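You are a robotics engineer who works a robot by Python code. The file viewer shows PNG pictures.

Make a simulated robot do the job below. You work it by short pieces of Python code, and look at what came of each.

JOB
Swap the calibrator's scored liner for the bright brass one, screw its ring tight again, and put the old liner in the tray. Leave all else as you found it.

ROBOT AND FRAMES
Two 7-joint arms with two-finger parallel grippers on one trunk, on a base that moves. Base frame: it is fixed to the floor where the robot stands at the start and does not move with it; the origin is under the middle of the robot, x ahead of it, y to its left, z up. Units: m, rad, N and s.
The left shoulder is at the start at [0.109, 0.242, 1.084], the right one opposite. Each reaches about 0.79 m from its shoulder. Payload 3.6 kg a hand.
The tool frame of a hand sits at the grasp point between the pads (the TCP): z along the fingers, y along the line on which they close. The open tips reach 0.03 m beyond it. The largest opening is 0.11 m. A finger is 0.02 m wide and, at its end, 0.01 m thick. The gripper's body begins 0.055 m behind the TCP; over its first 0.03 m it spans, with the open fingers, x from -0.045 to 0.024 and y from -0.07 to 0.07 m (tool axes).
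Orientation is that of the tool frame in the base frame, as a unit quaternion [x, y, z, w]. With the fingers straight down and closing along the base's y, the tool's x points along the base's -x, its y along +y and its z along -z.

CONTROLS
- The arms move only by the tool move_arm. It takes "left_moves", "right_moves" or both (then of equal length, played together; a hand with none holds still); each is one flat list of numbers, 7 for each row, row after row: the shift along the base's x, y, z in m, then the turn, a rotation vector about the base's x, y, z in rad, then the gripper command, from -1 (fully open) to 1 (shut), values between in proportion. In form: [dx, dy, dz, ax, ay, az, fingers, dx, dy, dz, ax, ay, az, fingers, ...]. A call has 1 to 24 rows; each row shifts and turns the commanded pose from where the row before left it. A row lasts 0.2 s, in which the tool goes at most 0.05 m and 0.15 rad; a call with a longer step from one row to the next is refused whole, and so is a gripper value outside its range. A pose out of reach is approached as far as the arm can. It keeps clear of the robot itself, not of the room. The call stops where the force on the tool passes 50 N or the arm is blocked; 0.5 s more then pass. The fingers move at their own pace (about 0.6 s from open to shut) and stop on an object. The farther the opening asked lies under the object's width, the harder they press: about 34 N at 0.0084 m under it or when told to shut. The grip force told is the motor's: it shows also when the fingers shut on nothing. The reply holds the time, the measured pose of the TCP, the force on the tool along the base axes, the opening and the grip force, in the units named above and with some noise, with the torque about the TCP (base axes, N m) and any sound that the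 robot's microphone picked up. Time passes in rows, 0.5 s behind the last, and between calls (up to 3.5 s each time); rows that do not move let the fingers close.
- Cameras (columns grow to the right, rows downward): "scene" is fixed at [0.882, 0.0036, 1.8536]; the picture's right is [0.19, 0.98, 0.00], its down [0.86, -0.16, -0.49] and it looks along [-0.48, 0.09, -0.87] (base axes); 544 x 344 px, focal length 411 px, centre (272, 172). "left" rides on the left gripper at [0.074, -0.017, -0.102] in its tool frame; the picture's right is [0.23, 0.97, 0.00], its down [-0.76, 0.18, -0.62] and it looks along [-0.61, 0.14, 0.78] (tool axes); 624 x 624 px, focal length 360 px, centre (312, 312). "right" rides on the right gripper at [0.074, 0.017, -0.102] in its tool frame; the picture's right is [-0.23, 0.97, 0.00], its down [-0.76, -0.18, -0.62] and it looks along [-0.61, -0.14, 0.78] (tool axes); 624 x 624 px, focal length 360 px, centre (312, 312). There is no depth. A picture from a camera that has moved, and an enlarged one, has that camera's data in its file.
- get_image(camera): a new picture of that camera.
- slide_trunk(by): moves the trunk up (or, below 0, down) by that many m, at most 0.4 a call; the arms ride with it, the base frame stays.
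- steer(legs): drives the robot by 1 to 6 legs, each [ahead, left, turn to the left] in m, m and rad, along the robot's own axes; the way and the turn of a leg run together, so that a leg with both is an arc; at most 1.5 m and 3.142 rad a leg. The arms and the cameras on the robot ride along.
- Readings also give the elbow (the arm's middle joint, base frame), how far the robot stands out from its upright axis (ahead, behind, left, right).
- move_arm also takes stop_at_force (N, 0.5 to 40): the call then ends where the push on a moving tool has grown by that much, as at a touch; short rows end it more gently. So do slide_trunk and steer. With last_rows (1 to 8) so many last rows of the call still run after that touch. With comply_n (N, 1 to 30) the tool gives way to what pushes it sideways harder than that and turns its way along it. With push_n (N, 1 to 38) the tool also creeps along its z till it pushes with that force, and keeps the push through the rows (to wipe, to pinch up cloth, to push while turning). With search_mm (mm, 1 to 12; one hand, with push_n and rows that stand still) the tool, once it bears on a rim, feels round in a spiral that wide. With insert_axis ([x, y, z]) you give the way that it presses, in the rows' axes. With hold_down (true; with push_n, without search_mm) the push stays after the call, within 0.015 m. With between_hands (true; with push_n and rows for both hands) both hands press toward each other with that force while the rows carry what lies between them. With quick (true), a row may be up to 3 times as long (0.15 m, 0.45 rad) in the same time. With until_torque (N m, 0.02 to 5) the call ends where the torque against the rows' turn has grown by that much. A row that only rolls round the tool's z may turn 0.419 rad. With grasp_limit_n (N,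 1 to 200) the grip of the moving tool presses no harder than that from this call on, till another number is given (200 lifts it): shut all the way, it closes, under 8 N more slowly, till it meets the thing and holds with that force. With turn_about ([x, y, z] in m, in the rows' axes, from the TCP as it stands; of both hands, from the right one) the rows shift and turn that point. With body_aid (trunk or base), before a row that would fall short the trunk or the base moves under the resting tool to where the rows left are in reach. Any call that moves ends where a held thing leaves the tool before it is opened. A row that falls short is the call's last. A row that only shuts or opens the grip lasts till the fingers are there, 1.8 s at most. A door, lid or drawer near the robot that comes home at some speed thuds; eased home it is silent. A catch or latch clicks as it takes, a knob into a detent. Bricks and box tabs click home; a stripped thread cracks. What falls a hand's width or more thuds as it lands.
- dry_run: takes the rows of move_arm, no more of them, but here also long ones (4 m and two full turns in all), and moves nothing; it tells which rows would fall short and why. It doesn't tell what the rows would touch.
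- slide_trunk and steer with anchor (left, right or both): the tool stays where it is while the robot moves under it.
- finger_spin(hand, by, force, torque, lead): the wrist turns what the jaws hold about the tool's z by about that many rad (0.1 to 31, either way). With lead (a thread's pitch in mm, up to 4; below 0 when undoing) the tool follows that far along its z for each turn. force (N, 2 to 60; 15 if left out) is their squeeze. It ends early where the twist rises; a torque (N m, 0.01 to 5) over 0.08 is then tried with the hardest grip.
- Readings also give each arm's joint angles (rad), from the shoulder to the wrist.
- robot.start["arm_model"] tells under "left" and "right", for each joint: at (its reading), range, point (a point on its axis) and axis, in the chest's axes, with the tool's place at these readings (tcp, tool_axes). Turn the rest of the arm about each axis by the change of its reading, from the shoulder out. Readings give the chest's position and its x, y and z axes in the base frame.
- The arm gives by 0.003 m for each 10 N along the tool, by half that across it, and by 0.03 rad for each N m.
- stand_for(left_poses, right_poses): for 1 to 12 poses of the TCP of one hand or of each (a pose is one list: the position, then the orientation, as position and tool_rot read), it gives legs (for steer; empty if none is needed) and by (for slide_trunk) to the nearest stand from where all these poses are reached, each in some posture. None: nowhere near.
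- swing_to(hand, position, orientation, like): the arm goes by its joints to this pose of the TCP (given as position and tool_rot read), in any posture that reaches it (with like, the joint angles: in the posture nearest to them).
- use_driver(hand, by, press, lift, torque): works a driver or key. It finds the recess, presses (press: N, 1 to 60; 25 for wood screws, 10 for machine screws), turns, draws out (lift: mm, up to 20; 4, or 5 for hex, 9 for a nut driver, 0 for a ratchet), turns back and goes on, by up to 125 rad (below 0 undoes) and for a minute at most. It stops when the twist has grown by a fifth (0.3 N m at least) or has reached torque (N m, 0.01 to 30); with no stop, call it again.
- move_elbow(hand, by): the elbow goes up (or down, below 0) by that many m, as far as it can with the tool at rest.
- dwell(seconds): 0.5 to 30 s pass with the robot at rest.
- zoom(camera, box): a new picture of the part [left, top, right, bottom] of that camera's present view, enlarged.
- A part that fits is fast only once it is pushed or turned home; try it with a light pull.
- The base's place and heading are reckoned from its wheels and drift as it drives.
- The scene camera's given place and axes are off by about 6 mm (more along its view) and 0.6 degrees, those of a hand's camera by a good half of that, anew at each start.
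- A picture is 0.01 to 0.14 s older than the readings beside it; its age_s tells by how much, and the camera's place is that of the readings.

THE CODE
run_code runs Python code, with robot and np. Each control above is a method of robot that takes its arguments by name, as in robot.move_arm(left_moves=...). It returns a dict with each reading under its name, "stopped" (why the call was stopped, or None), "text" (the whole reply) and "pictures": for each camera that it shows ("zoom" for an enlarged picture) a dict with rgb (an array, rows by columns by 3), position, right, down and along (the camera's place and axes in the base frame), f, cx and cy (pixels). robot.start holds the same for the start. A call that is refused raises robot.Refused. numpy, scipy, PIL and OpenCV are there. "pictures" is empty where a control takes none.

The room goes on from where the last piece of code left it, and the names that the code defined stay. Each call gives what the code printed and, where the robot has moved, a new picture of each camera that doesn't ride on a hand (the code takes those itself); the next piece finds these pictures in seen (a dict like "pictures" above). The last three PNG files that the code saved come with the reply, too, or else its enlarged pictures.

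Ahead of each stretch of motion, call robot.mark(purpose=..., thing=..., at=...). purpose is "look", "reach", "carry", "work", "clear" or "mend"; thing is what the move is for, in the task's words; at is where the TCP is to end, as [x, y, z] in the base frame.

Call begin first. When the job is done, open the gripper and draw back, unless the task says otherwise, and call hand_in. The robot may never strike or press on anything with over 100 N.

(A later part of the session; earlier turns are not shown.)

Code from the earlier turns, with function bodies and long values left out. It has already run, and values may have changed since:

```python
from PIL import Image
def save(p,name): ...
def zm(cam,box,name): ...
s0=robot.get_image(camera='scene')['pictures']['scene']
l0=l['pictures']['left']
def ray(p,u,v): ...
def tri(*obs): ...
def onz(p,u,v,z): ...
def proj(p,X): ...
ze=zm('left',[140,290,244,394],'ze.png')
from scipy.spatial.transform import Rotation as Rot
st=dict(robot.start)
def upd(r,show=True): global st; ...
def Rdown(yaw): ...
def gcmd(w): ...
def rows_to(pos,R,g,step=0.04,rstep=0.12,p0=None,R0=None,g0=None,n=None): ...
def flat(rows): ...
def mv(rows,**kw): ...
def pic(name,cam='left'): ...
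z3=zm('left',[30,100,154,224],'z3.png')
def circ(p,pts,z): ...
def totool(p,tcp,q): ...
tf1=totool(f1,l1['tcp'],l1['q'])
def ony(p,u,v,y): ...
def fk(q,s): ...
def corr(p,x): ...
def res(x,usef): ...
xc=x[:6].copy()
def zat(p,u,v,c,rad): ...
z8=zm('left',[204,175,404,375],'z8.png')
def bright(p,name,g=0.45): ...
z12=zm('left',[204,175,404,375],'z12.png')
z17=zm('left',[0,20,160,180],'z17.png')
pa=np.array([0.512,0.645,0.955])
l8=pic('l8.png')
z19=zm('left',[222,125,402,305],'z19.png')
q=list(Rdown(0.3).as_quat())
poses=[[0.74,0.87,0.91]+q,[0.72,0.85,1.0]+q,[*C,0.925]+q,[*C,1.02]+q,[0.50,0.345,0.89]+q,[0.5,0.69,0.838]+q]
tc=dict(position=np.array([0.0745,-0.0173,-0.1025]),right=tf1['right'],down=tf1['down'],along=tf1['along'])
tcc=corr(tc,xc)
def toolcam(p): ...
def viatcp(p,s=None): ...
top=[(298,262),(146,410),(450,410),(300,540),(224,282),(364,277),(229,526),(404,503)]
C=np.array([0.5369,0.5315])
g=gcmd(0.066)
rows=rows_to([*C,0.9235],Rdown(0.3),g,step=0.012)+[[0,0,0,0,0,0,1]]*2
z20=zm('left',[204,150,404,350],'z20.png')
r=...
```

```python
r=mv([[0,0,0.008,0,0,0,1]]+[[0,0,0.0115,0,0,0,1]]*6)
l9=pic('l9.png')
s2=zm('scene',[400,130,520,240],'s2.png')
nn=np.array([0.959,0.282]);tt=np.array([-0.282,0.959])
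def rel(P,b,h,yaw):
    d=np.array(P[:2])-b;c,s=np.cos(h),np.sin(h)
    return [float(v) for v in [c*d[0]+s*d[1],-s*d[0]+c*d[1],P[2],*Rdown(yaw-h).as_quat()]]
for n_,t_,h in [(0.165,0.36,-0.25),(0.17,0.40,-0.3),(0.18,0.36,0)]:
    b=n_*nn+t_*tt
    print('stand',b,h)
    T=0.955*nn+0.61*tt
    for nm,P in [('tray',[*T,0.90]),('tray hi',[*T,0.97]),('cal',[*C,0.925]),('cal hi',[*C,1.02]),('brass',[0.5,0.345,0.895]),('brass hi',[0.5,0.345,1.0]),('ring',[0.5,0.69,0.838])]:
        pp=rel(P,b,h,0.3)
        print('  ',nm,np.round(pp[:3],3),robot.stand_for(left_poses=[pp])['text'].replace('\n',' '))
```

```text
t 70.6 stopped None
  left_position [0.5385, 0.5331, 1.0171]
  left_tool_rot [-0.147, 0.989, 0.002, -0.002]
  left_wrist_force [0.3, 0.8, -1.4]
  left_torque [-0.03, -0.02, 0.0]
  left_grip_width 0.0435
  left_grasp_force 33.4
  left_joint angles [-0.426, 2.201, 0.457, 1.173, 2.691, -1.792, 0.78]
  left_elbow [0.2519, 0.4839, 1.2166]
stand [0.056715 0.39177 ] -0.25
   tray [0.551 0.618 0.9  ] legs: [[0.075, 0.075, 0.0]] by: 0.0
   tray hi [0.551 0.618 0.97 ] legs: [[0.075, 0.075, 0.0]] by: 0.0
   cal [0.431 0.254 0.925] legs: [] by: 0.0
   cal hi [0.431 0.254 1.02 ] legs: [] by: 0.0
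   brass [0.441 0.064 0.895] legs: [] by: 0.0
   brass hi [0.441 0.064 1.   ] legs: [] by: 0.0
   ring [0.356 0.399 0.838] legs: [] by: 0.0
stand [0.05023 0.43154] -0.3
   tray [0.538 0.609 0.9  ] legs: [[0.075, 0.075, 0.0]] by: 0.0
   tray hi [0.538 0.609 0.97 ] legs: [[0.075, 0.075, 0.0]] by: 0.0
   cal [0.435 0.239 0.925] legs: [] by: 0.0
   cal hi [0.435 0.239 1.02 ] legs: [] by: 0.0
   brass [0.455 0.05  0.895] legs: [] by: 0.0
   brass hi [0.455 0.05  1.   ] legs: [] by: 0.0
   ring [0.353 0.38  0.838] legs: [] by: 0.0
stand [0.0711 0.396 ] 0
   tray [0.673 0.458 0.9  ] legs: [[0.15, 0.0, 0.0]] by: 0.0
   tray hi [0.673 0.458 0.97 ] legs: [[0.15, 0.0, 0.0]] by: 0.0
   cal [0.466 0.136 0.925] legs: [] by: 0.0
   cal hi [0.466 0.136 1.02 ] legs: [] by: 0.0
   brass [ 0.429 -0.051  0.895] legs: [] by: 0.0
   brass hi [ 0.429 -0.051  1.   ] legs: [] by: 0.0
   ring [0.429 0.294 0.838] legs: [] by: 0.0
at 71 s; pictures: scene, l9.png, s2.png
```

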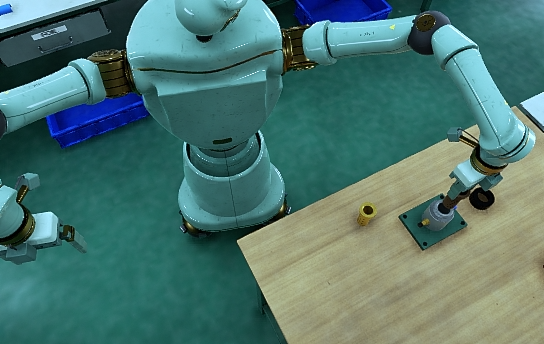

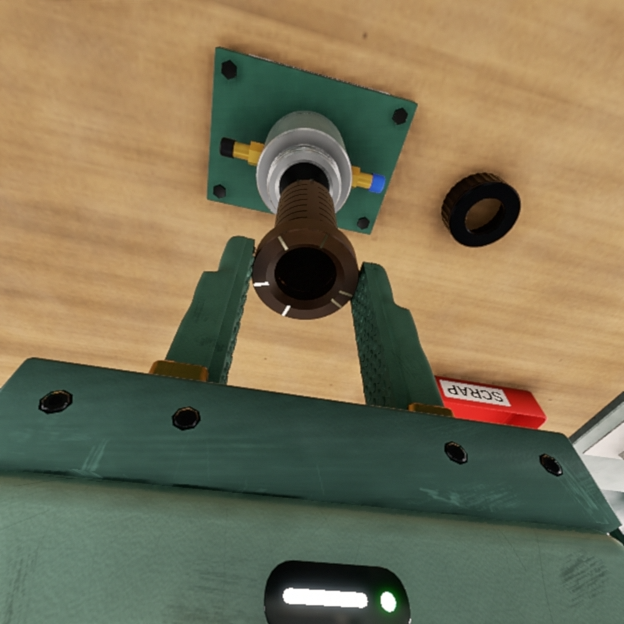

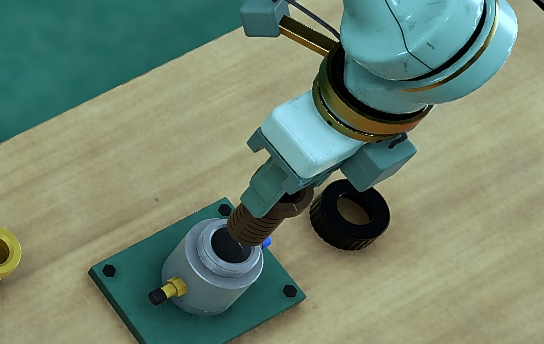

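```python
z22=zm('left',[250,125,360,235],'z22.png')
z23=zm('left',[420,330,560,470],'z23.png')
s3=zm('scene',[150,100,330,250],'s3.png')
q9=corr(l9,xc)
for u,v in [(440,376),(530,390)]:
    P=onz(q9,u,v,0.803);print(P,P[:2]@nn,P[:2]@tt)
for P in [[0.538,0.609,0.90],[0.551,0.618,0.90],[0.551,0.618,0.97],[0.565,0.625,0.90],[0.58,0.635,0.90],[0.673,0.458,0.9],[0.673,0.458,0.97]]:
    print(P,np.hypot(P[0]-0.109,P[1]-0.242).round(3),robot.dry_run(left_moves=flat(rows_to(P,Rdown(0.55),1)))['text'])
```

```text
[0.69014066 0.82011191 0.803     ] 0.8931164489535653 0.591867661020041
[0.65124749 0.94756454 0.803     ] 0.8917595439922679 0.7250626025087725
[0.538, 0.609, 0.9] 0.565 every row is in reach
[0.551, 0.618, 0.9] 0.58 every row is in reach
[0.551, 0.618, 0.97] 0.58 every row is in reach
[0.565, 0.625, 0.9] 0.596 every row is in reach
[0.58, 0.635, 0.9] 0.613 left hand would fall short: row 5 (row 5: joint 1, 5 at its end (1 is at the shoulder); short by 0.012 m and 0.017 rad; the last pose is in reach with the trunk moved by -0.05 m; with body_aid the robot looks for a place from which the rows are in reach)
[0.673, 0.458, 0.9] 0.604 left hand would fall short: row 5 (row 5: joint 1, 2 at its end (1 is at the shoulder); short by 0.008 m and 0.017 rad; another posture of the arm reaches the last pose; with body_aid the robot looks for a place from which the rows are in reach)
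[0.673, 0.458, 0.97] 0.604 left hand would fall short: row 5 (row 5: joint 1, 2 at its end (1 is at the shoulder); short by 0.011 m and 0.017 rad; the last pose is in reach with the trunk moved by -0.05 m; with body_aid the robot looks for a place from which the rows are in reach)
at 71 s; pictures: scene, z22.png, z23.png, s3.png
```

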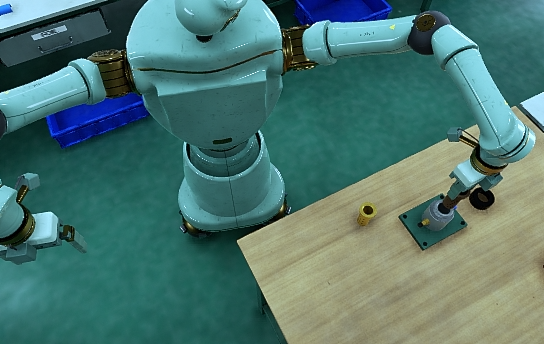

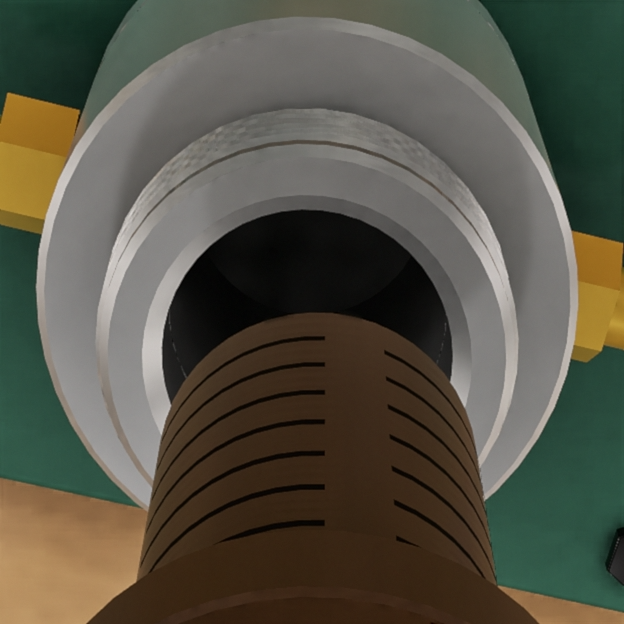

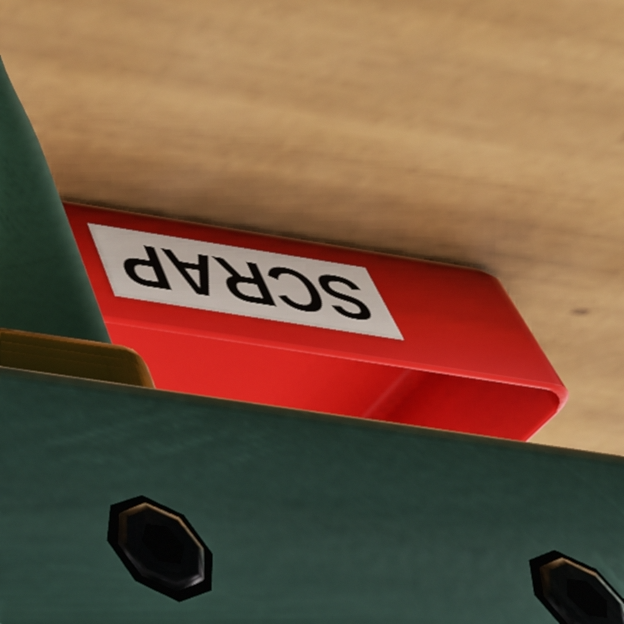

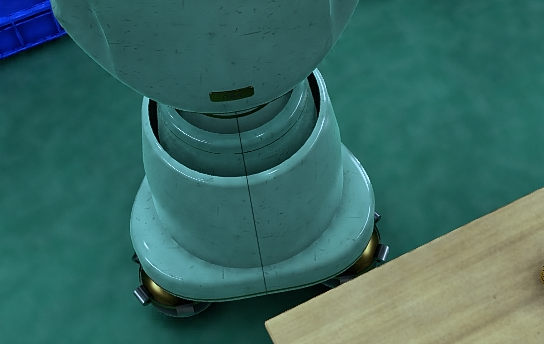

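```python
q0=corr(l0,xc)
for nm,p,u,v,z in [('leg R',q0,165,130,0),('leg L',q0,480,108,0),('crate',s0,388,22,0),('crate',s0,325,48,0),('crate top',s0,388,10,0.15),('crate top',s0,325,36,0.15),('wheel L',s3,385,255,0.08),('wheel R',s3,140,297,0.08),('front',s3,266,293,0.15)]:
    P=onz(p,u,v,z);print(nm,P.round(3),'n',(P[:2]@nn).round(3),'t',(P[:2]@tt).round(3))
o,d=ray(corr(z23,xc),300,352);k=(0.8925-o[:2]@nn)/(d[:2]@nn);print('tray rim',o+k*d)
o,d=ray(corr(z22,xc),315,312);print('liner bottom',zat(z22,315,312,np.array([0.5375,0.533]),0.0165))
print(circ(corr(z22,xc),[(163,360),(307,210),(452,360),(200,260),(412,258)],0.893))
```

```text
leg R [0.519 0.057 0.   ] n 0.514 t -0.091
leg L [0.263 0.916 0.   ] n 0.51 t 0.804
crate [-1.084  1.144  0.   ] n -0.717 t 1.403
crate [-0.936  0.686  0.   ] n -0.704 t 0.921
crate top [-1.025  1.086  0.15 ] n -0.677 t 1.33
crate top [-0.882  0.654  0.15 ] n -0.661 t 0.876
wheel L [0.133 0.229 0.08 ] n 0.193 t 0.182
wheel R [ 0.131 -0.271  0.08 ] n 0.049 t -0.297
front [ 0.198 -0.021  0.15 ] n 0.184 t -0.076
tray rim [0.67566228 0.86716266 0.84735103]
liner bottom [np.float64(0.9194), np.float64(0.8187)]
(array([0.536 , 0.5307]), np.float64(0.016), np.float64(9e-05))
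at 71 s; pictures: none, as the robot has not moved
```

```python
robot.mark(purpose='carry',thing="scored liner",at=[0.74,0.86,0.905])
r=upd(robot.steer(legs=[[0.009,0.410,-0.25]]))
print(r['text'])
l10=pic('l10.png')
```

```text
t 73.7 stopped None
  left_position [0.7111, 0.7867, 1.0173]
  left_tool_rot [-0.026, 1.0, 0.002, -0.001]
  left_wrist_force [-0.1, 1.2, -2.9]
  left_torque [-0.02, 0.0, 0.0]
  left_grip_width 0.0435
  left_grasp_force 33.7
  left_joint angles [-0.426, 2.201, 0.457, 1.175, 2.691, -1.792, 0.78]
  left_elbow [0.4229, 0.81, 1.2167]
time: 73.7
left_position: [0.7111, 0.7867, 1.0173]
left_tool_rot: [-0.026, 1.0, 0.002, -0.001]
left_wrist_force: [-0.1, 1.2, -2.9]
left_torque: [-0.02, 0.0, 0.0]
left_grip_width: 0.0435
left_grasp_force: 33.7
left_joint angles: [-0.426, 2.201, 0.457, 1.175, 2.691, -1.792, 0.78]
left_elbow: [0.4229, 0.81, 1.2167]
right_position: [0.5152, -0.079, 1.1051]
right_tool_rot: [0.12, 0.993, -0.001, 0.0]
right_wrist_force: [0.2, 0.3, -0.1]
right_torque: [0.03, 0.0, 0.02]
right_grip_width: 0.11
right_grasp_force: 0.1
right_joint angles: [2.367, 0.864, -1.723, 1.344, -2.229, 2.45, 2.697]
right_elbow: [0.2478, -0.1226, 1.1942]
trunk travel left (down, up): [-0.201, 0.562]
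robot x, y, heading: [0.0588, 0.3991, -0.241]
stands out: [0.609, 0.273, 0.593, 0.527]
chest position: [0.1492, 0.3763, 1.0883]
chest axes: [[0.9399, -0.2314, -0.2512], [0.2391, 0.971, 0.0], [0.2439, -0.06, 0.9679]]
at 74 s; pictures: scene, l10.png
```

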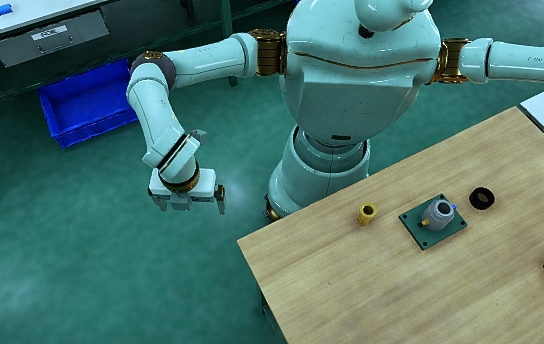

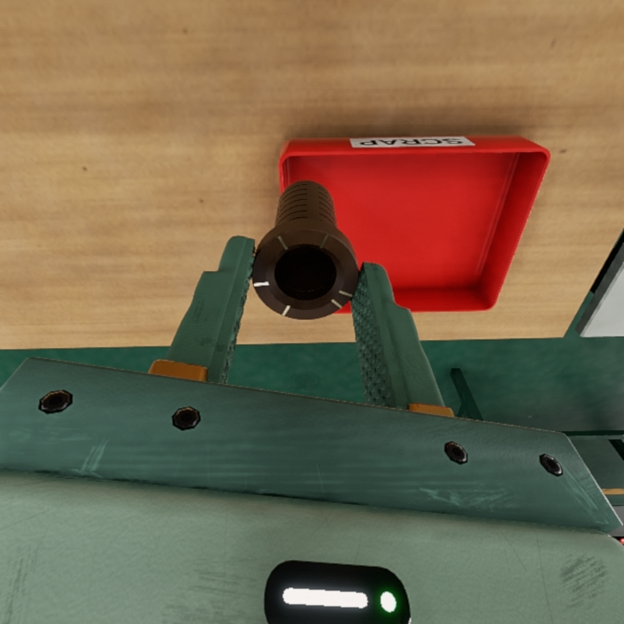

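```python
q10=corr(l10,xc)
for u,v in [(279,155),(553,152),(493,310),(340,313)]:
    P=onz(q10,u,v,0.845);print(P.round(3),(P[:2]@nn).round(3),(P[:2]@tt).round(3))
for u,v in [(290,140),(525,137)]:
    P=onz(q10,u,v,0.803);print(P.round(3),(P[:2]@nn).round(3),(P[:2]@tt).round(3))
for n_ in (0.945,0.955,0.965):
    T=n_*nn+0.62*tt
    rows=rows_to([*T,0.97],Rdown(0.15),1,step=0.025)+rows_to([*T,0.90],Rdown(0.15),1,step=0.025,p0=[*T,0.97],R0=Rdown(0.15))
    print(T,robot.dry_run(left_moves=flat(rows))['text'])
```

```text
[0.708 0.766 0.845] 0.895 0.535
[0.65  0.956 0.845] 0.894 0.734
[0.79  0.999 0.845] 1.039 0.735
[0.834 0.856 0.845] 1.041 0.586
[0.705 0.772 0.803] 0.894 0.541
[0.65  0.955 0.803] 0.893 0.733
[0.731415 0.86107 ] every row is in reach
[0.741005 0.86389 ] every row is in reach
[0.750595 0.86671 ] every row is in reach
at 74 s; pictures: scene
```

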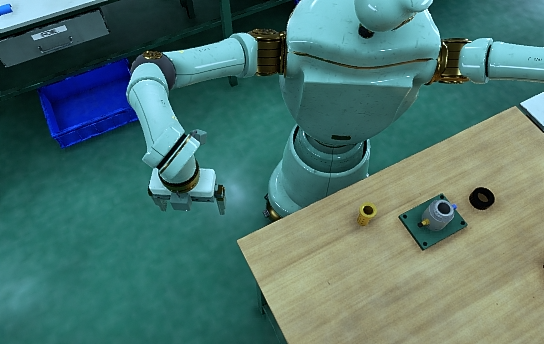

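```python
T=0.955*nn+0.62*tt
rows=rows_to([*T,0.965],Rdown(0.15),1,step=0.025)+rows_to([*T,0.916],Rdown(0.15),1,step=0.02,p0=[*T,0.965],R0=Rdown(0.15))
r=mv(rows)
r=mv([[0,0,-0.002,0,0,0,1]]*10,stop_at_force=5)
l11=pic('l11.png')
```

```text
t 75.6 stopped None
  left_position [0.7418, 0.8641, 0.9157]
  left_tool_rot [-0.073, 0.997, -0.001, -0.002]
  left_wrist_force [-0.7, -0.3, -2.2]
  left_torque [0.01, -0.05, 0.01]
  left_grip_width 0.0435
  left_grasp_force 34.1
  left_joint angles [-0.876, 2.155, 0.674, 0.791, 2.618, -1.67, 0.538]
  left_elbow [0.4602, 0.8052, 1.1428]
t 78.1 stopped stopped in row 10 (left hand): the force on the tool changed by as much as was asked; the commanded pose now lies on the row's line, as far along as the tool got
  left_position [0.7409, 0.8635, 0.9008]
  left_tool_rot [-0.073, 0.997, -0.001, -0.001]
  left_wrist_force [0.5, 0.0, 0.4]
  left_torque [0.02, -0.04, -0.02]
  left_grip_width 0.0435
  left_grasp_force 33.9
  left_joint angles [-0.908, 2.152, 0.675, 0.794, 2.608, -1.628, 0.518]
  left_elbow [0.4607, 0.809, 1.138]
at 78 s; pictures: scene, l11.png
```

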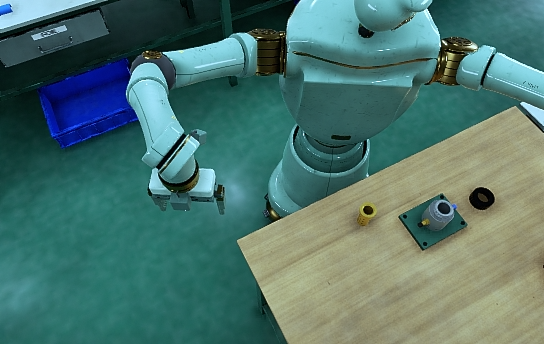

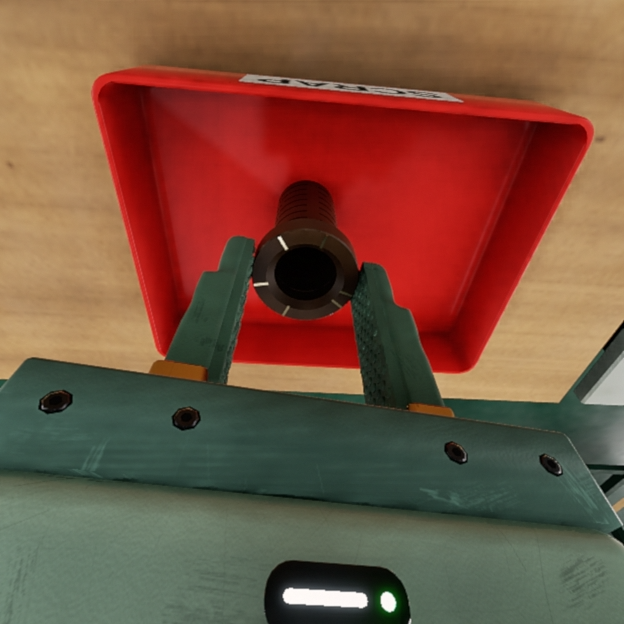

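```python
g=gcmd(0.068)
robot.mark(purpose='clear',thing="scored liner",at=[0.73,0.84,0.965])
rows=[[0,0,0,0,0,0,g],[0,0,0.015,0,0,0,g],[0,0,0.025,0,0,0,g],[-0.012,-0.025,0.025,0,0,0,g]]
r=mv(rows)
l12=pic('l12.png')
B=np.array([0.499,0.346])
robot.mark(purpose='reach',thing="brass liner",at=[*B,0.895])
rows=rows_to([0.53,0.42,0.965],Rdown(-0.2),g,step=0.047)+rows_to([*B,0.935],Rdown(-0.24),g,step=0.03,p0=[0.53,0.42,0.965],R0=Rdown(-0.2))+[[0,0,0,0,0,0,g]]
t=robot.dry_run(left_moves=flat(rows))['text'];print(t)
if t.startswith('every'):
    r=mv(rows)
    l13=pic('l13.png')
    z24=zm('left',[222,125,402,305],'z24.png')
```

```text
t 79.6 stopped None
  left_position [0.7305, 0.8381, 0.9651]
  left_tool_rot [-0.073, 0.997, 0.001, 0.0]
  left_wrist_force [-0.3, 0.1, -0.6]
  left_torque [0.0, 0.03, 0.02]
  left_grip_width 0.0674
  left_grasp_force 0.0
  left_joint angles [-0.677, 2.133, 0.627, 0.958, 2.601, -1.766, 0.702]
  left_elbow [0.4397, 0.8165, 1.1722]
left hand would fall short: row 12, 13 (row 12: joint 1, 2 at its end (1 is at the shoulder); short by 0.027 m and 0.017 rad; another posture of the arm reaches the last pose; with body_aid the robot looks for a place from which the rows are in reach)
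at 80 s; pictures: scene, l12.png
```

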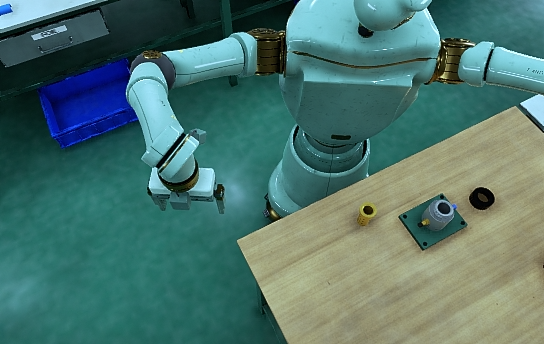

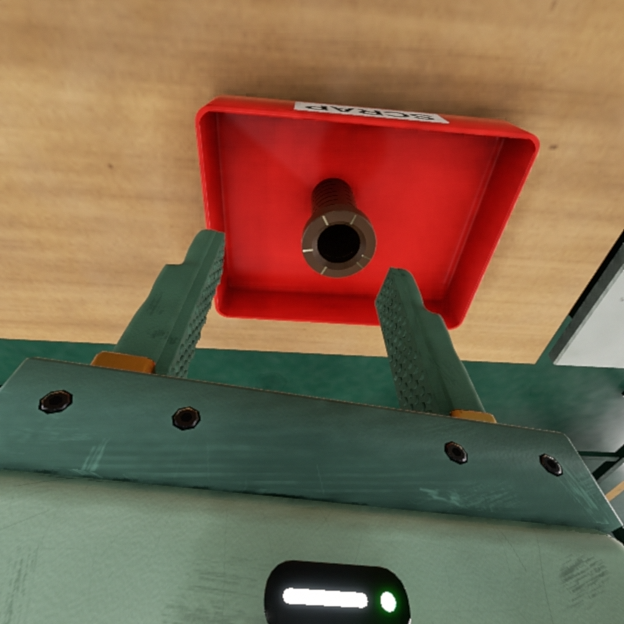

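```python
h=st['robot x, y, heading'][2]
Rh=np.array([[np.cos(h),-np.sin(h)],[np.sin(h),np.cos(h)]])
def path(pts,p0,R0,g=1):
    rows=[]
    for P,y in pts:
        rows+=rows_to(P,Rdown(y),g,p0=p0,R0=R0,n=2);p0=P;R0=Rdown(y)
    return rows
for leg in [(0,-0.14),(0,-0.2),(0.03,-0.2)]:
    d=np.r_[Rh@np.array(leg),0]
    pts=[([*B,0.94],0),([*B,0.895],0),([*B,1.01],0),([*C,1.01],0.3),([*C,0.92],0.3),([0.5,0.69,0.95],0.3),([0.5,0.69,0.835],0.3),([0.5,0.69,0.95],0.3),([*C,0.95],2.0),([*C,0.92],2.0)]
    rows=path([(np.array(P)-d,y) for P,y in pts],np.array(st['left_position']),Rot.from_quat(st['left_tool_rot']))
    print(leg,robot.dry_run(left_moves=flat(rows))['text'])
```

```text
(0, -0.14) every row is in reach
(0, -0.2) every row is in reach
(0.03, -0.2) every row is in reach
at 80 s; pictures: scene
```

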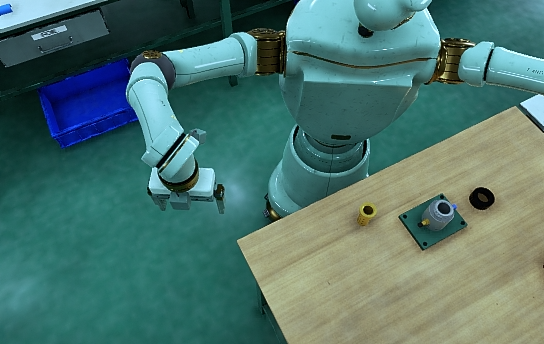

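```python
r=upd(robot.steer(legs=[[0.0,-0.18,0.0]]))
print(r['robot x, y, heading'])
g=gcmd(0.068)
rows=rows_to([0.53,0.40,0.965],Rdown(0.0),g,step=0.047)+rows_to([*B,0.935],Rdown(0.0),g,step=0.03,p0=[0.53,0.40,0.965],R0=Rdown(0.0))+[[0,0,0,0,0,0,g]]
t=robot.dry_run(left_moves=flat(rows))['text'];print(t)
if t.startswith('every'):
    r=mv(rows)
    l13=pic('l13.png')
    z24=zm('left',[222,125,402,305],'z24.png')
```

```text
t 81.4 stopped None
  left_position [0.687, 0.6692, 0.9665]
  left_tool_rot [-0.075, 0.997, 0.001, -0.001]
  left_wrist_force [0.2, -0.7, -0.4]
  left_torque [0.01, -0.03, -0.04]
  left_grip_width 0.0674
  left_grasp_force 0.0
  left_joint angles [-0.679, 2.135, 0.628, 0.955, 2.606, -1.77, 0.7]
  left_elbow [0.3984, 0.6421, 1.1704]
[0.0182, 0.2242, -0.235]
every row is in reach
t 84.0 stopped None
  left_position [0.4997, 0.3483, 0.9348]
  left_tool_rot [-0.002, 1.0, -0.001, -0.003]
  left_wrist_force [-0.9, 0.6, 0.0]
  left_torque [-0.02, 0.0, -0.01]
  left_grip_width 0.0674
  left_grasp_force 0.1
  left_joint angles [-0.454, 2.391, 0.668, 2.178, 2.335, -1.271, 1.635]
  left_elbow [0.3966, 0.5864, 1.2506]
at 84 s; pictures: scene, l13.png, z24.png
```

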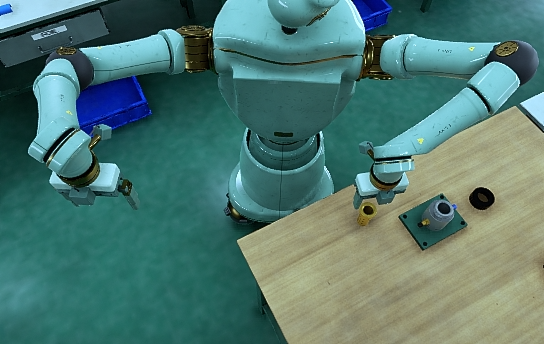

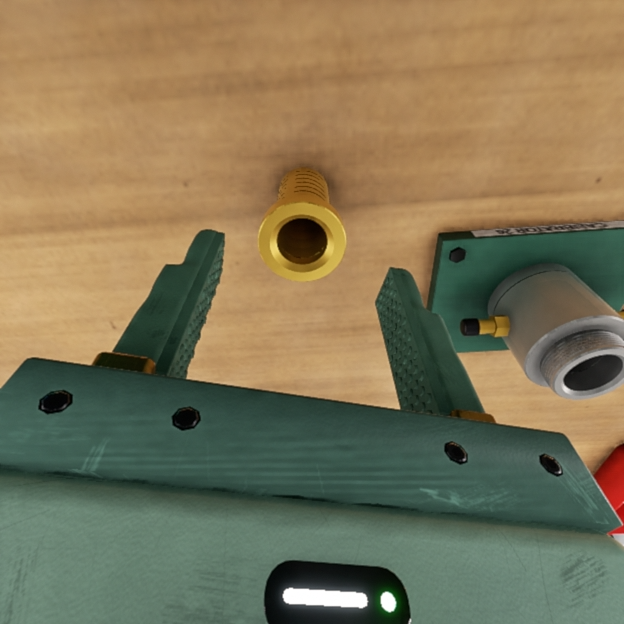

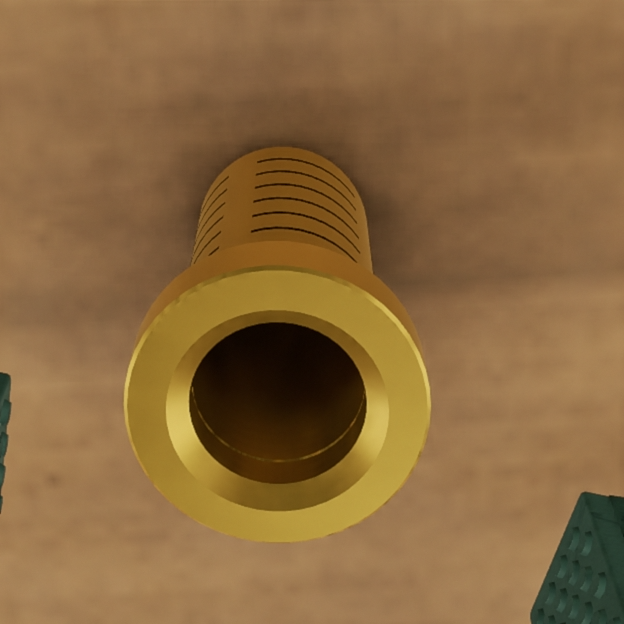

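```python
topb=[(278,271),(128,405),(427,405),(278,541),(170,310),(385,310)]
inner=[(166,408),(278,310),(390,408),(278,511)]
for q_ in (corr(z24,xc),viatcp(z24)):
    for z in (0.872,0.875,0.878,0.881): print(z,circ(q_,topb,z),circ(q_,inner,z))
print('old inner',circ(viatcp(z19,dict(left_position=l8['tcp'],left_tool_rot=l8['q'])),[(184,405),(298,303),(413,405),(298,509)],0.9035))
print('old in tool',[circ(toolcam(z20),[(193,392),(316,292),(439,392),(316,499)],z) for z in (0.019,0.021,0.023)])
z25=zm('left',[500,290,624,414],'z25.png')
print('bolt',onz(corr(l13,xc),457,255,0.8195),onz(viatcp(l13),457,255,0.8195))
```

```text
0.872 (array([0.5048, 0.3464]), np.float64(0.022), np.float64(0.00011)) (array([0.5049, 0.3465]), np.float64(0.0164), np.float64(6e-05))
0.875 (array([0.5033, 0.3462]), np.float64(0.0216), np.float64(0.00011)) (array([0.5033, 0.3462]), np.float64(0.0161), np.float64(6e-05))
0.878 (array([0.5017, 0.3459]), np.float64(0.0212), np.float64(0.00011)) (array([0.5018, 0.3459]), np.float64(0.0158), np.float64(6e-05))
0.881 (array([0.5002, 0.3456]), np.float64(0.0208), np.float64(0.00011)) (array([0.5003, 0.3456]), np.float64(0.0155), np.float64(6e-05))
0.872 (array([0.5059, 0.3478]), np.float64(0.0219), np.float64(0.00011)) (array([0.506 , 0.3478]), np.float64(0.0164), np.float64(7e-05))
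0.875 (array([0.5043, 0.3475]), np.float64(0.0215), np.float64(0.00011)) (array([0.5044, 0.3475]), np.float64(0.0161), np.float64(7e-05))
0.878 (array([0.5028, 0.3472]), np.float64(0.0211), np.float64(0.00011)) (array([0.5029, 0.3472]), np.float64(0.0158), np.float64(7e-05))
0.881 (array([0.5013, 0.3469]), np.float64(0.0207), np.float64(0.00011)) (array([0.5014, 0.3469]), np.float64(0.0155), np.float64(6e-05))
old inner (array([0.5363, 0.5304]), np.float64(0.0158), np.float64(4e-05))
old in tool [(array([ 0.0015, -0.0003]), np.float64(0.0157), np.float64(3e-05)), (array([ 0.0002, -0.    ]), np.float64(0.016), np.float64(3e-05)), (array([-0.0011,  0.0003]), np.float64(0.0163), np.float64(3e-05))]
bolt [0.51513133 0.45666637 0.8195    ] [0.515886   0.45794178 0.8195    ]
at 84 s; pictures: z25.png
```

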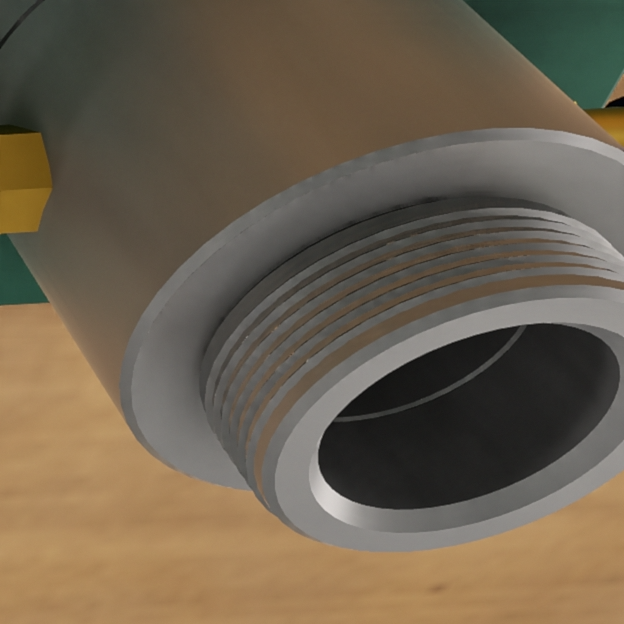

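```python
B=np.array([0.5035,0.3470])
rows=rows_to([*B,0.8975],Rdown(0.0),gcmd(0.058),step=0.013)+[[0,0,0,0,0,0,gcmd(0.058)]]+[[0,0,0,0,0,0,1]]*2
r=mv(rows)
z26=zm('left',[204,150,404,350],'z26.png')
brass_grip=dict(st)
C2=np.array([0.539,0.531])
if 0.042<st['left_grip_width']<0.0455 and not r['stopped']:
    robot.mark(purpose='carry',thing="brass liner",at=[*C2,0.9245])
    p0=np.array(st['left_position'])
    rows=[[0,0,0.012,0,0,0,1],[0,0,0.03,0,0,0,1],[0.003,0.012,0.038,0,0,0,1],[0.005,0.028,0.028,0,0,0,1]]
    p1=p0+np.array(rows)[:,:3].sum(0)
    rows+=rows_to([*C2,1.005],Rdown(0.1),1,step=0.03,p0=p1)+[[0,0,0,0,0,0,1]]
    t=robot.dry_run(left_moves=flat(rows))['text'];print(t)
    if t.startswith('every'):
        r=mv(rows)
        l14=pic('l14.png')
        z27=zm('left',[250,125,360,235],'z27.png')
        z28=zm('left',[204,150,404,350],'z28.png')
```

```text
t 85.9 stopped None
  left_position [0.5023, 0.3445, 0.8972]
  left_tool_rot [0.001, 1.0, 0.001, 0.001]
  left_wrist_force [-0.1, -1.3, -0.1]
  left_torque [-0.01, 0.01, 0.0]
  left_grip_width 0.0433
  left_grasp_force 33.9
  left_joint angles [-0.606, 2.367, 0.716, 2.178, 2.176, -1.246, 1.698]
  left_elbow [0.4219, 0.5892, 1.2211]
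every row is in reach
t 88.2 stopped None
  left_position [0.5389, 0.532, 1.0049]
  left_tool_rot [-0.048, 0.999, -0.001, 0.003]
  left_wrist_force [0.0, 0.7, -1.3]
  left_torque [0.02, -0.01, 0.03]
  left_grip_width 0.0433
  left_grasp_force 33.9
  left_joint angles [-0.028, 1.88, 0.454, 1.96, 2.532, -1.943, 1.473]
  left_elbow [0.3068, 0.7095, 1.1796]
at 88 s; pictures: scene, l14.png, z27.png, z28.png
```

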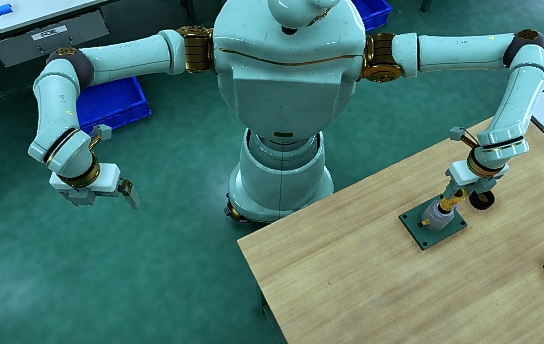

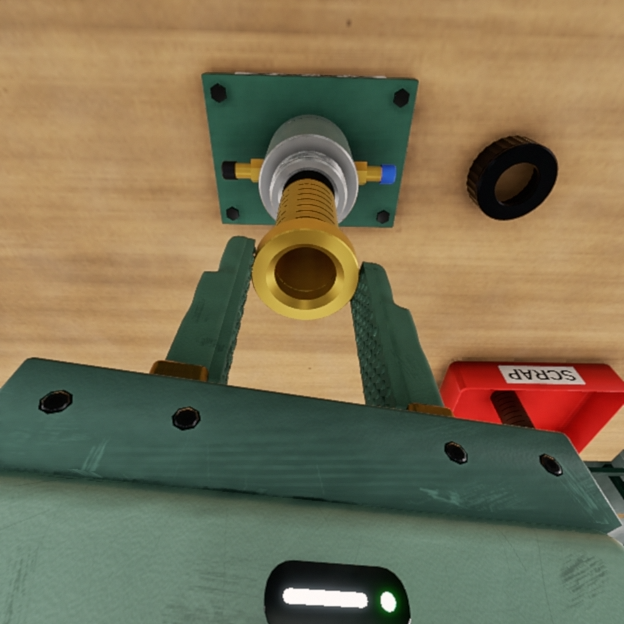

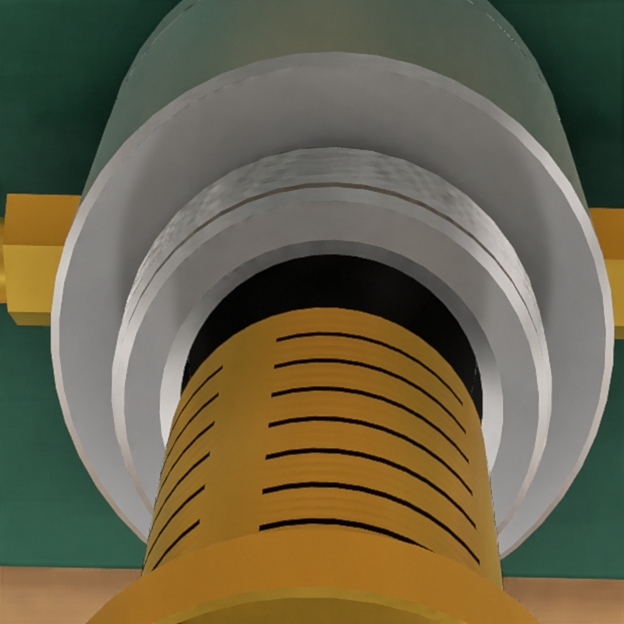

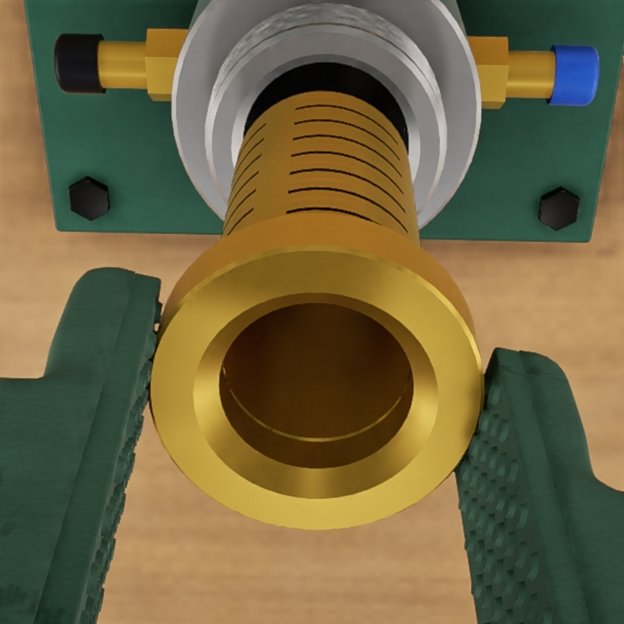

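```python
t27=toolcam(z27)
bore=[(332,254),(181,390),(482,395),(225,298),(440,298)]
cham=[(332,239),(160,405),(503,405),(210,288),(455,290)]
body=[(332,51),(51,335),(613,335),(130,140),(535,140)]
for z in (0.109,0.111,0.113): print(z,'bore',circ(t27,bore,z),'cham',circ(t27,cham,z-0.002),'body',circ(t27,body,z+0.016))
t22=toolcam(z22)
for z in (0.122,0.124,0.126): print('before',z,circ(t22,[(163,360),(307,210),(452,360),(200,260),(412,258)],z),circ(t22,[(307,16),(37,290),(578,290)],z+0.016))
bot=[(328,307),(230,345),(430,348),(270,319),(385,319)]
for z in (0.096,0.098): print('liner end',z,circ(t27,bot,z))
print('liner top',circ(toolcam(z28),[(193,392),(316,292),(438,392),(316,498)],0.021))
w=viatcp(z27);print('world',circ(w,bore,0.893),circ(w,bot,1.0049-0.0975),circ(corr(z27,xc),bore,0.893))
import cv2
im=z27['rgb'].copy()
a=np.linspace(0,2*np.pi,200)
for c,zz,rad,col in [((0,0),0.0975,0.016,(255,0,0)),((0,0),0.112,0.016,(0,255,0))]:
    P=np.c_[c[0]+rad*np.cos(a),c[1]+rad*np.sin(a),np.full(200,zz)]
    for u,v in proj(t27,P): cv2.circle(im,(int(round(u)),int(round(v))),1,col,-1)
Image.fromarray(im).save('ov.png')
```

```text
0.109 bore (array([0.0014, 0.0011]), np.float64(0.0159), np.float64(5e-05)) cham (array([0.0014, 0.001 ]), np.float64(0.0179), np.float64(2e-05)) body (array([0.0012, 0.0012]), np.float64(0.0312), np.float64(9e-05))
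0.111 bore (array([0.0006, 0.0012]), np.float64(0.016), np.float64(6e-05)) cham (array([0.0006, 0.0012]), np.float64(0.0181), np.float64(2e-05)) body (array([0.0006, 0.0013]), np.float64(0.0315), np.float64(9e-05))
0.113 bore (array([-0.0001,  0.0014]), np.float64(0.0162), np.float64(6e-05)) cham (array([-0.0001,  0.0014]), np.float64(0.0183), np.float64(2e-05)) body (array([-0.0001,  0.0015]), np.float64(0.0318), np.float64(9e-05))
before 0.122 (array([ 0.0012, -0.0016]), np.float64(0.0159), np.float64(9e-05)) (array([ 0.0012, -0.0018]), np.float64(0.0314), np.float64(0.0))
before 0.124 (array([ 0.0005, -0.0015]), np.float64(0.016), np.float64(9e-05)) (array([ 0.0006, -0.0016]), np.float64(0.0316), np.float64(0.0))
before 0.126 (array([-0.0002, -0.0014]), np.float64(0.0162), np.float64(9e-05)) (array([-0.0001, -0.0015]), np.float64(0.0319), np.float64(0.0))
liner end 0.096 (array([0.0017, 0.0006]), np.float64(0.0144), np.float64(2e-05))
liner end 0.098 (array([0.0009, 0.0008]), np.float64(0.0145), np.float64(2e-05))
liner top (array([ 0.0003, -0.0001]), np.float64(0.0159), np.float64(3e-05))
world (array([0.5391, 0.5331]), np.float64(0.0161), np.float64(6e-05)) (array([0.5382, 0.5325]), np.float64(0.0145), np.float64(2e-05)) (array([0.5386, 0.5337]), np.float64(0.0162), np.float64(6e-05))
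at 88 s; pictures: ov.png
```

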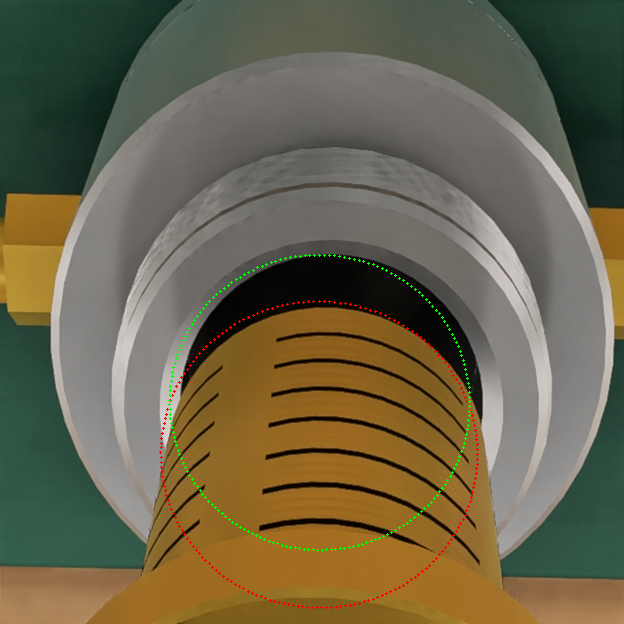

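```python
rows=[[0.0002,0.0004,-0.005,0,0,0,1]]*2+[[0,0,-0.005,0,0,0,1]]*13+[[0,0,-0.002,0,0,0,1]]*6
r=mv(rows,stop_at_force=8)
z29=zm('left',[204,150,404,350],'z29.png')
```

```text
t 92.9 stopped stopped in row 21 (left hand): the force on the tool changed by as much as was asked; the commanded pose now lies on the row's line, as far along as the tool got
  left_position [0.5407, 0.5333, 0.9239]
  left_tool_rot [-0.049, 0.999, -0.001, 0.003]
  left_wrist_force [-1.5, 0.7, -1.6]
  left_torque [0.02, 0.02, -0.05]
  left_grip_width 0.0432
  left_grasp_force 33.8
  left_joint angles [-0.22, 1.798, 0.447, 2.019, 2.267, -1.738, 1.408]
  left_elbow [0.3138, 0.7144, 1.146]
at 93 s; pictures: scene, z29.png
```

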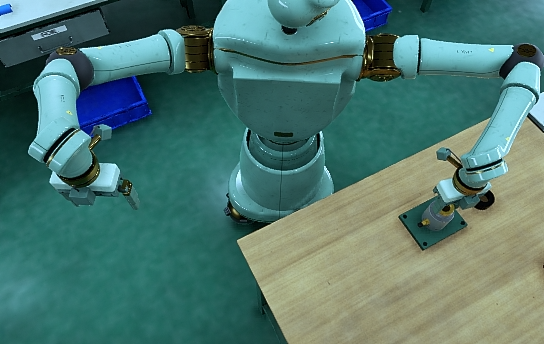

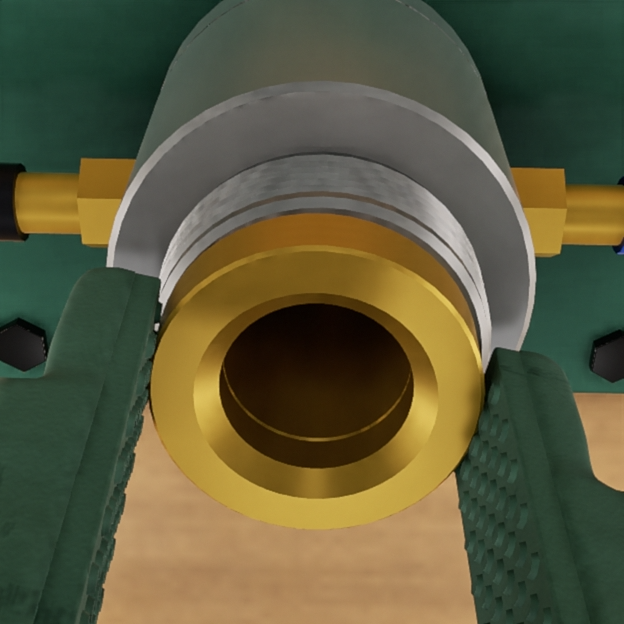

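```python
brass_seat=dict(st)
g=gcmd(0.078)
robot.mark(purpose='clear',thing="brass liner",at=[0.54,0.533,0.955])
r=mv([[0,0,0,0,0,0,g],[0,0,0.012,0,0,0,g],[0,0.003,0.02,0,0,0,g]])
RP=np.array([0.503,0.691])
robot.mark(purpose='reach',thing="calibrator's ring",at=[*RP,0.836])
pa=np.array([0.513,0.655,0.945])
rows=rows_to(pa,Rdown(0.4),g,step=0.035)+rows_to([*RP,0.875],Rdown(0.6),g,step=0.03,p0=pa,R0=Rdown(0.4))+[[0,0,0,0,0,0,g]]
t=robot.dry_run(left_moves=flat(rows))['text'];print(t)
if t.startswith('every'):
    r=mv(rows)
    l15=pic('l15.png')
    z30=zm('left',[222,125,402,305],'z30.png')
    bright(z30,'b30.png',0.6)
```

```text
t 94.3 stopped None
  left_position [0.5396, 0.5343, 0.954]
  left_tool_rot [-0.048, 0.999, -0.001, 0.002]
  left_wrist_force [0.1, -0.5, -0.2]
  left_torque [0.01, -0.02, 0.02]
  left_grip_width 0.0784
  left_grasp_force 0.1
  left_joint angles [-0.126, 1.815, 0.435, 2.004, 2.368, -1.827, 1.435]
  left_elbow [0.3089, 0.7112, 1.1585]
every row is in reach
t 96.2 stopped None
  left_position [0.5039, 0.6919, 0.8761]
  left_tool_rot [-0.295, 0.956, 0.001, -0.001]
  left_wrist_force [0.4, 0.4, 0.6]
  left_torque [-0.01, 0.01, 0.01]
  left_grip_width 0.0784
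  left_grasp_force 0.0
  left_joint angles [-0.243, 1.194, 0.763, 1.84, 2.206, -2.391, 1.742]
  left_elbow [0.2284, 0.7309, 0.9902]
at 96 s; pictures: scene, l15.png, z30.png, b30.png
```

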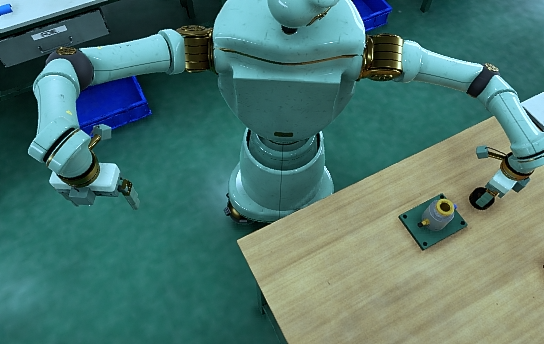

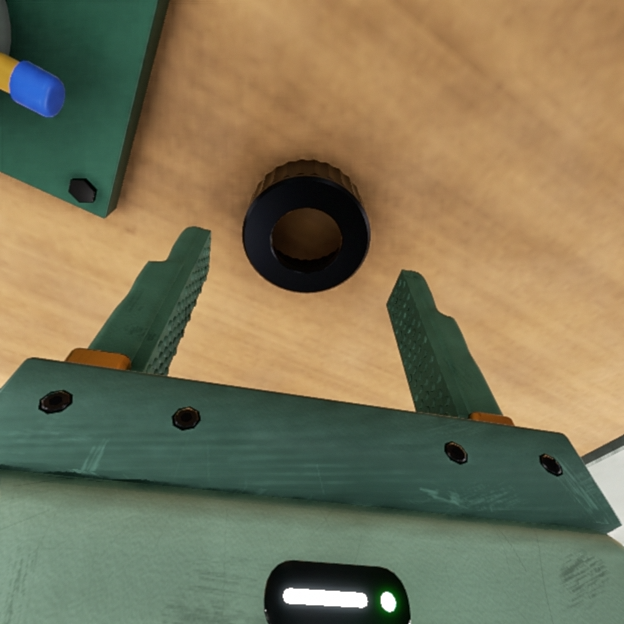

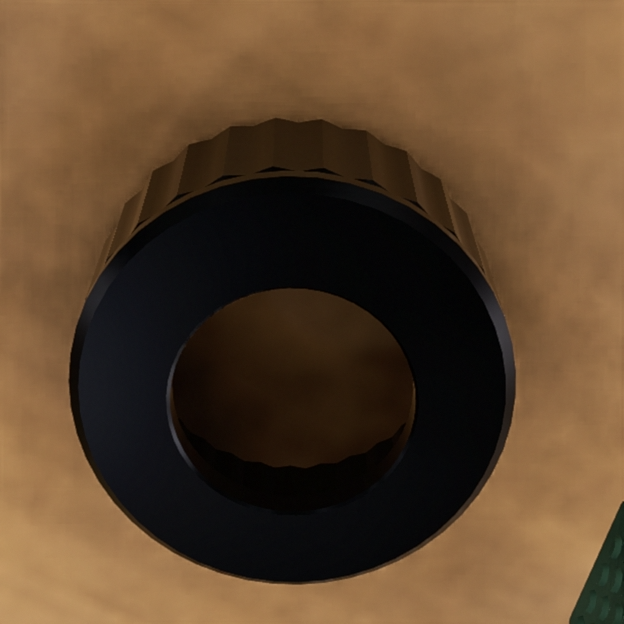

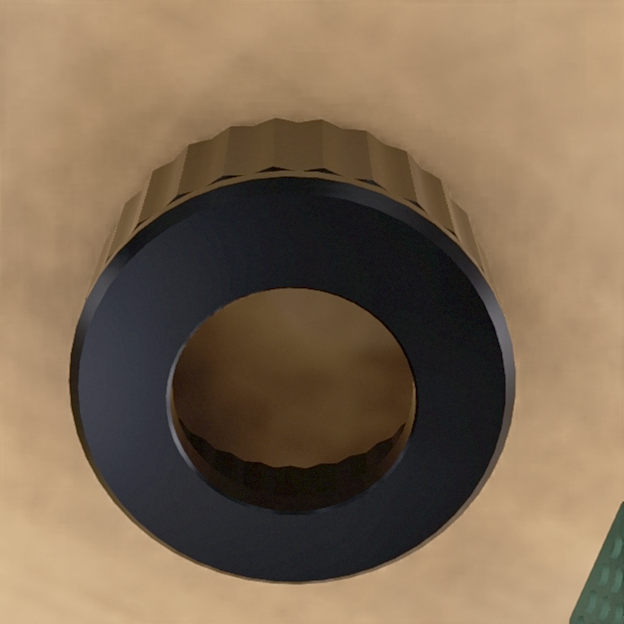

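```python
hole2=[(166,398),(293,286),(419,398),(293,516)]
flat2=[(293,194),(79,385),(505,385),(293,580)]
for z in (0.823,0.826,0.829):
    print(z,circ(viatcp(z30),hole2,z),circ(viatcp(z30),flat2,z),circ(corr(z30,xc),flat2,z))
for nm,p,pts in [('z8',z8,[(177,385),(315,282),(452,385),(315,505)]),('z12',z12,[(178,362),(315,253),(449,362),(315,477)])]:
    print(nm,[(z,circ(toolcam(p),pts,z)) for z in (0.003,0.005,0.007,0.009,0.011)])
```

```text
0.823 (array([0.5036, 0.6923]), np.float64(0.0174), np.float64(2e-05)) (array([0.5035, 0.6921]), np.float64(0.0291), np.float64(6e-05)) (array([0.5019, 0.6923]), np.float64(0.029), np.float64(7e-05))
0.826 (array([0.5025, 0.6912]), np.float64(0.0171), np.float64(2e-05)) (array([0.5024, 0.691 ]), np.float64(0.0285), np.float64(6e-05)) (array([0.5008, 0.6912]), np.float64(0.0285), np.float64(7e-05))
0.829 (array([0.5015, 0.69  ]), np.float64(0.0168), np.float64(2e-05)) (array([0.5014, 0.6899]), np.float64(0.028), np.float64(6e-05)) (array([0.4998, 0.6901]), np.float64(0.0279), np.float64(7e-05))
z8 [(0.003, (array([ 0.001 , -0.0002]), np.float64(0.0162), np.float64(7e-05))), (0.005, (array([-0.0004,  0.0001]), np.float64(0.0165), np.float64(7e-05))), (0.007, (array([-0.0019,  0.0004]), np.float64(0.0168), np.float64(7e-05))), (0.009, (array([-0.0034,  0.0007]), np.float64(0.0171), np.float64(7e-05))), (0.011, (array([-0.0049,  0.001 ]), np.float64(0.0175), np.float64(8e-05)))]
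z12 [(0.003, (array([ 0.005 , -0.0012]), np.float64(0.0157), np.float64(9e-05))), (0.005, (array([ 0.0036, -0.001 ]), np.float64(0.016), np.float64(9e-05))), (0.007, (array([ 0.0022, -0.0007]), np.float64(0.0162), np.float64(9e-05))), (0.009, (array([ 0.0008, -0.0004]), np.float64(0.0165), np.float64(9e-05))), (0.011, (array([-0.0006, -0.0001]), np.float64(0.0168), np.float64(9e-05)))]
at 96 s; pictures: none, as the robot has not moved
```

```python
RP=np.array([0.5012,0.6902])
rows=rows_to([*RP,0.8355],Rdown(0.6),gcmd(0.074),step=0.014)+[[0,0,0,0,0,0,gcmd(0.074)]]+[[0,0,0,0,0,0,1]]*2
r=mv(rows)
z31=zm('left',[204,175,404,375],'z31.png')
C2=np.array([0.5397,0.5333])
if 0.057<st['left_grip_width']<0.062 and not r['stopped']:
    robot.mark(purpose='carry',thing="calibrator's ring",at=[*C2,0.921])
    p0=np.array(st['left_position'])
    pa=np.array([0.506,0.672,0.925]);pb=np.array([0.516,0.63,0.955])
    rows=[[0,0,0.015,0,0,0,1]]+rows_to(pa,Rdown(0.8),1,step=0.04,p0=p0+[0,0,0.015])+rows_to(pb,Rdown(0.95),1,step=0.035,p0=pa,R0=Rdown(0.8))+rows_to([*C2,0.950],Rdown(1.25),1,step=0.03,p0=pb,R0=Rdown(0.95))+[[0,0,0,0,0,0,1]]
    t=robot.dry_run(left_moves=flat(rows))['text'];print(t)
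    if t.startswith('every'):
        r=mv(rows)
        print([x for x in r['text'].split('\n') if 'allow' in x])
        l16=pic('l16.png')
        z32=zm('left',[184,130,429,375],'z32.png');bright(z32,'b32.png',0.6)
```

```text
t 98.2 stopped None
  left_position [0.4998, 0.6896, 0.8365]
  left_tool_rot [-0.296, 0.955, 0.0, 0.0]
  left_wrist_force [-0.9, 0.1, 2.0]
  left_torque [0.02, 0.08, 0.04]
  left_grip_width 0.0591
  left_grasp_force 33.9
  left_joint angles [-0.171, 1.091, 0.66, 1.841, 2.063, -2.349, 1.677]
  left_elbow [0.2209, 0.7206, 0.9563]
every row is in reach
t 100.7 stopped None
  left_position [0.5392, 0.5335, 0.95]
  left_tool_rot [-0.586, 0.811, 0.001, 0.002]
  left_wrist_force [-0.1, -0.4, -0.8]
  left_torque [-0.04, -0.02, -0.02]
  left_grip_width 0.0591
  left_grasp_force 34.2
  left_joint angles [-0.492, 1.728, 0.857, 2.007, 2.365, -1.977, 2.693]
  left_elbow [0.3165, 0.717, 1.1211]
["left joints allow a turn about the tool's z of: [5.76, -0.349]"]
at 101 s; pictures: scene, l16.png, z32.png, b32.png
```

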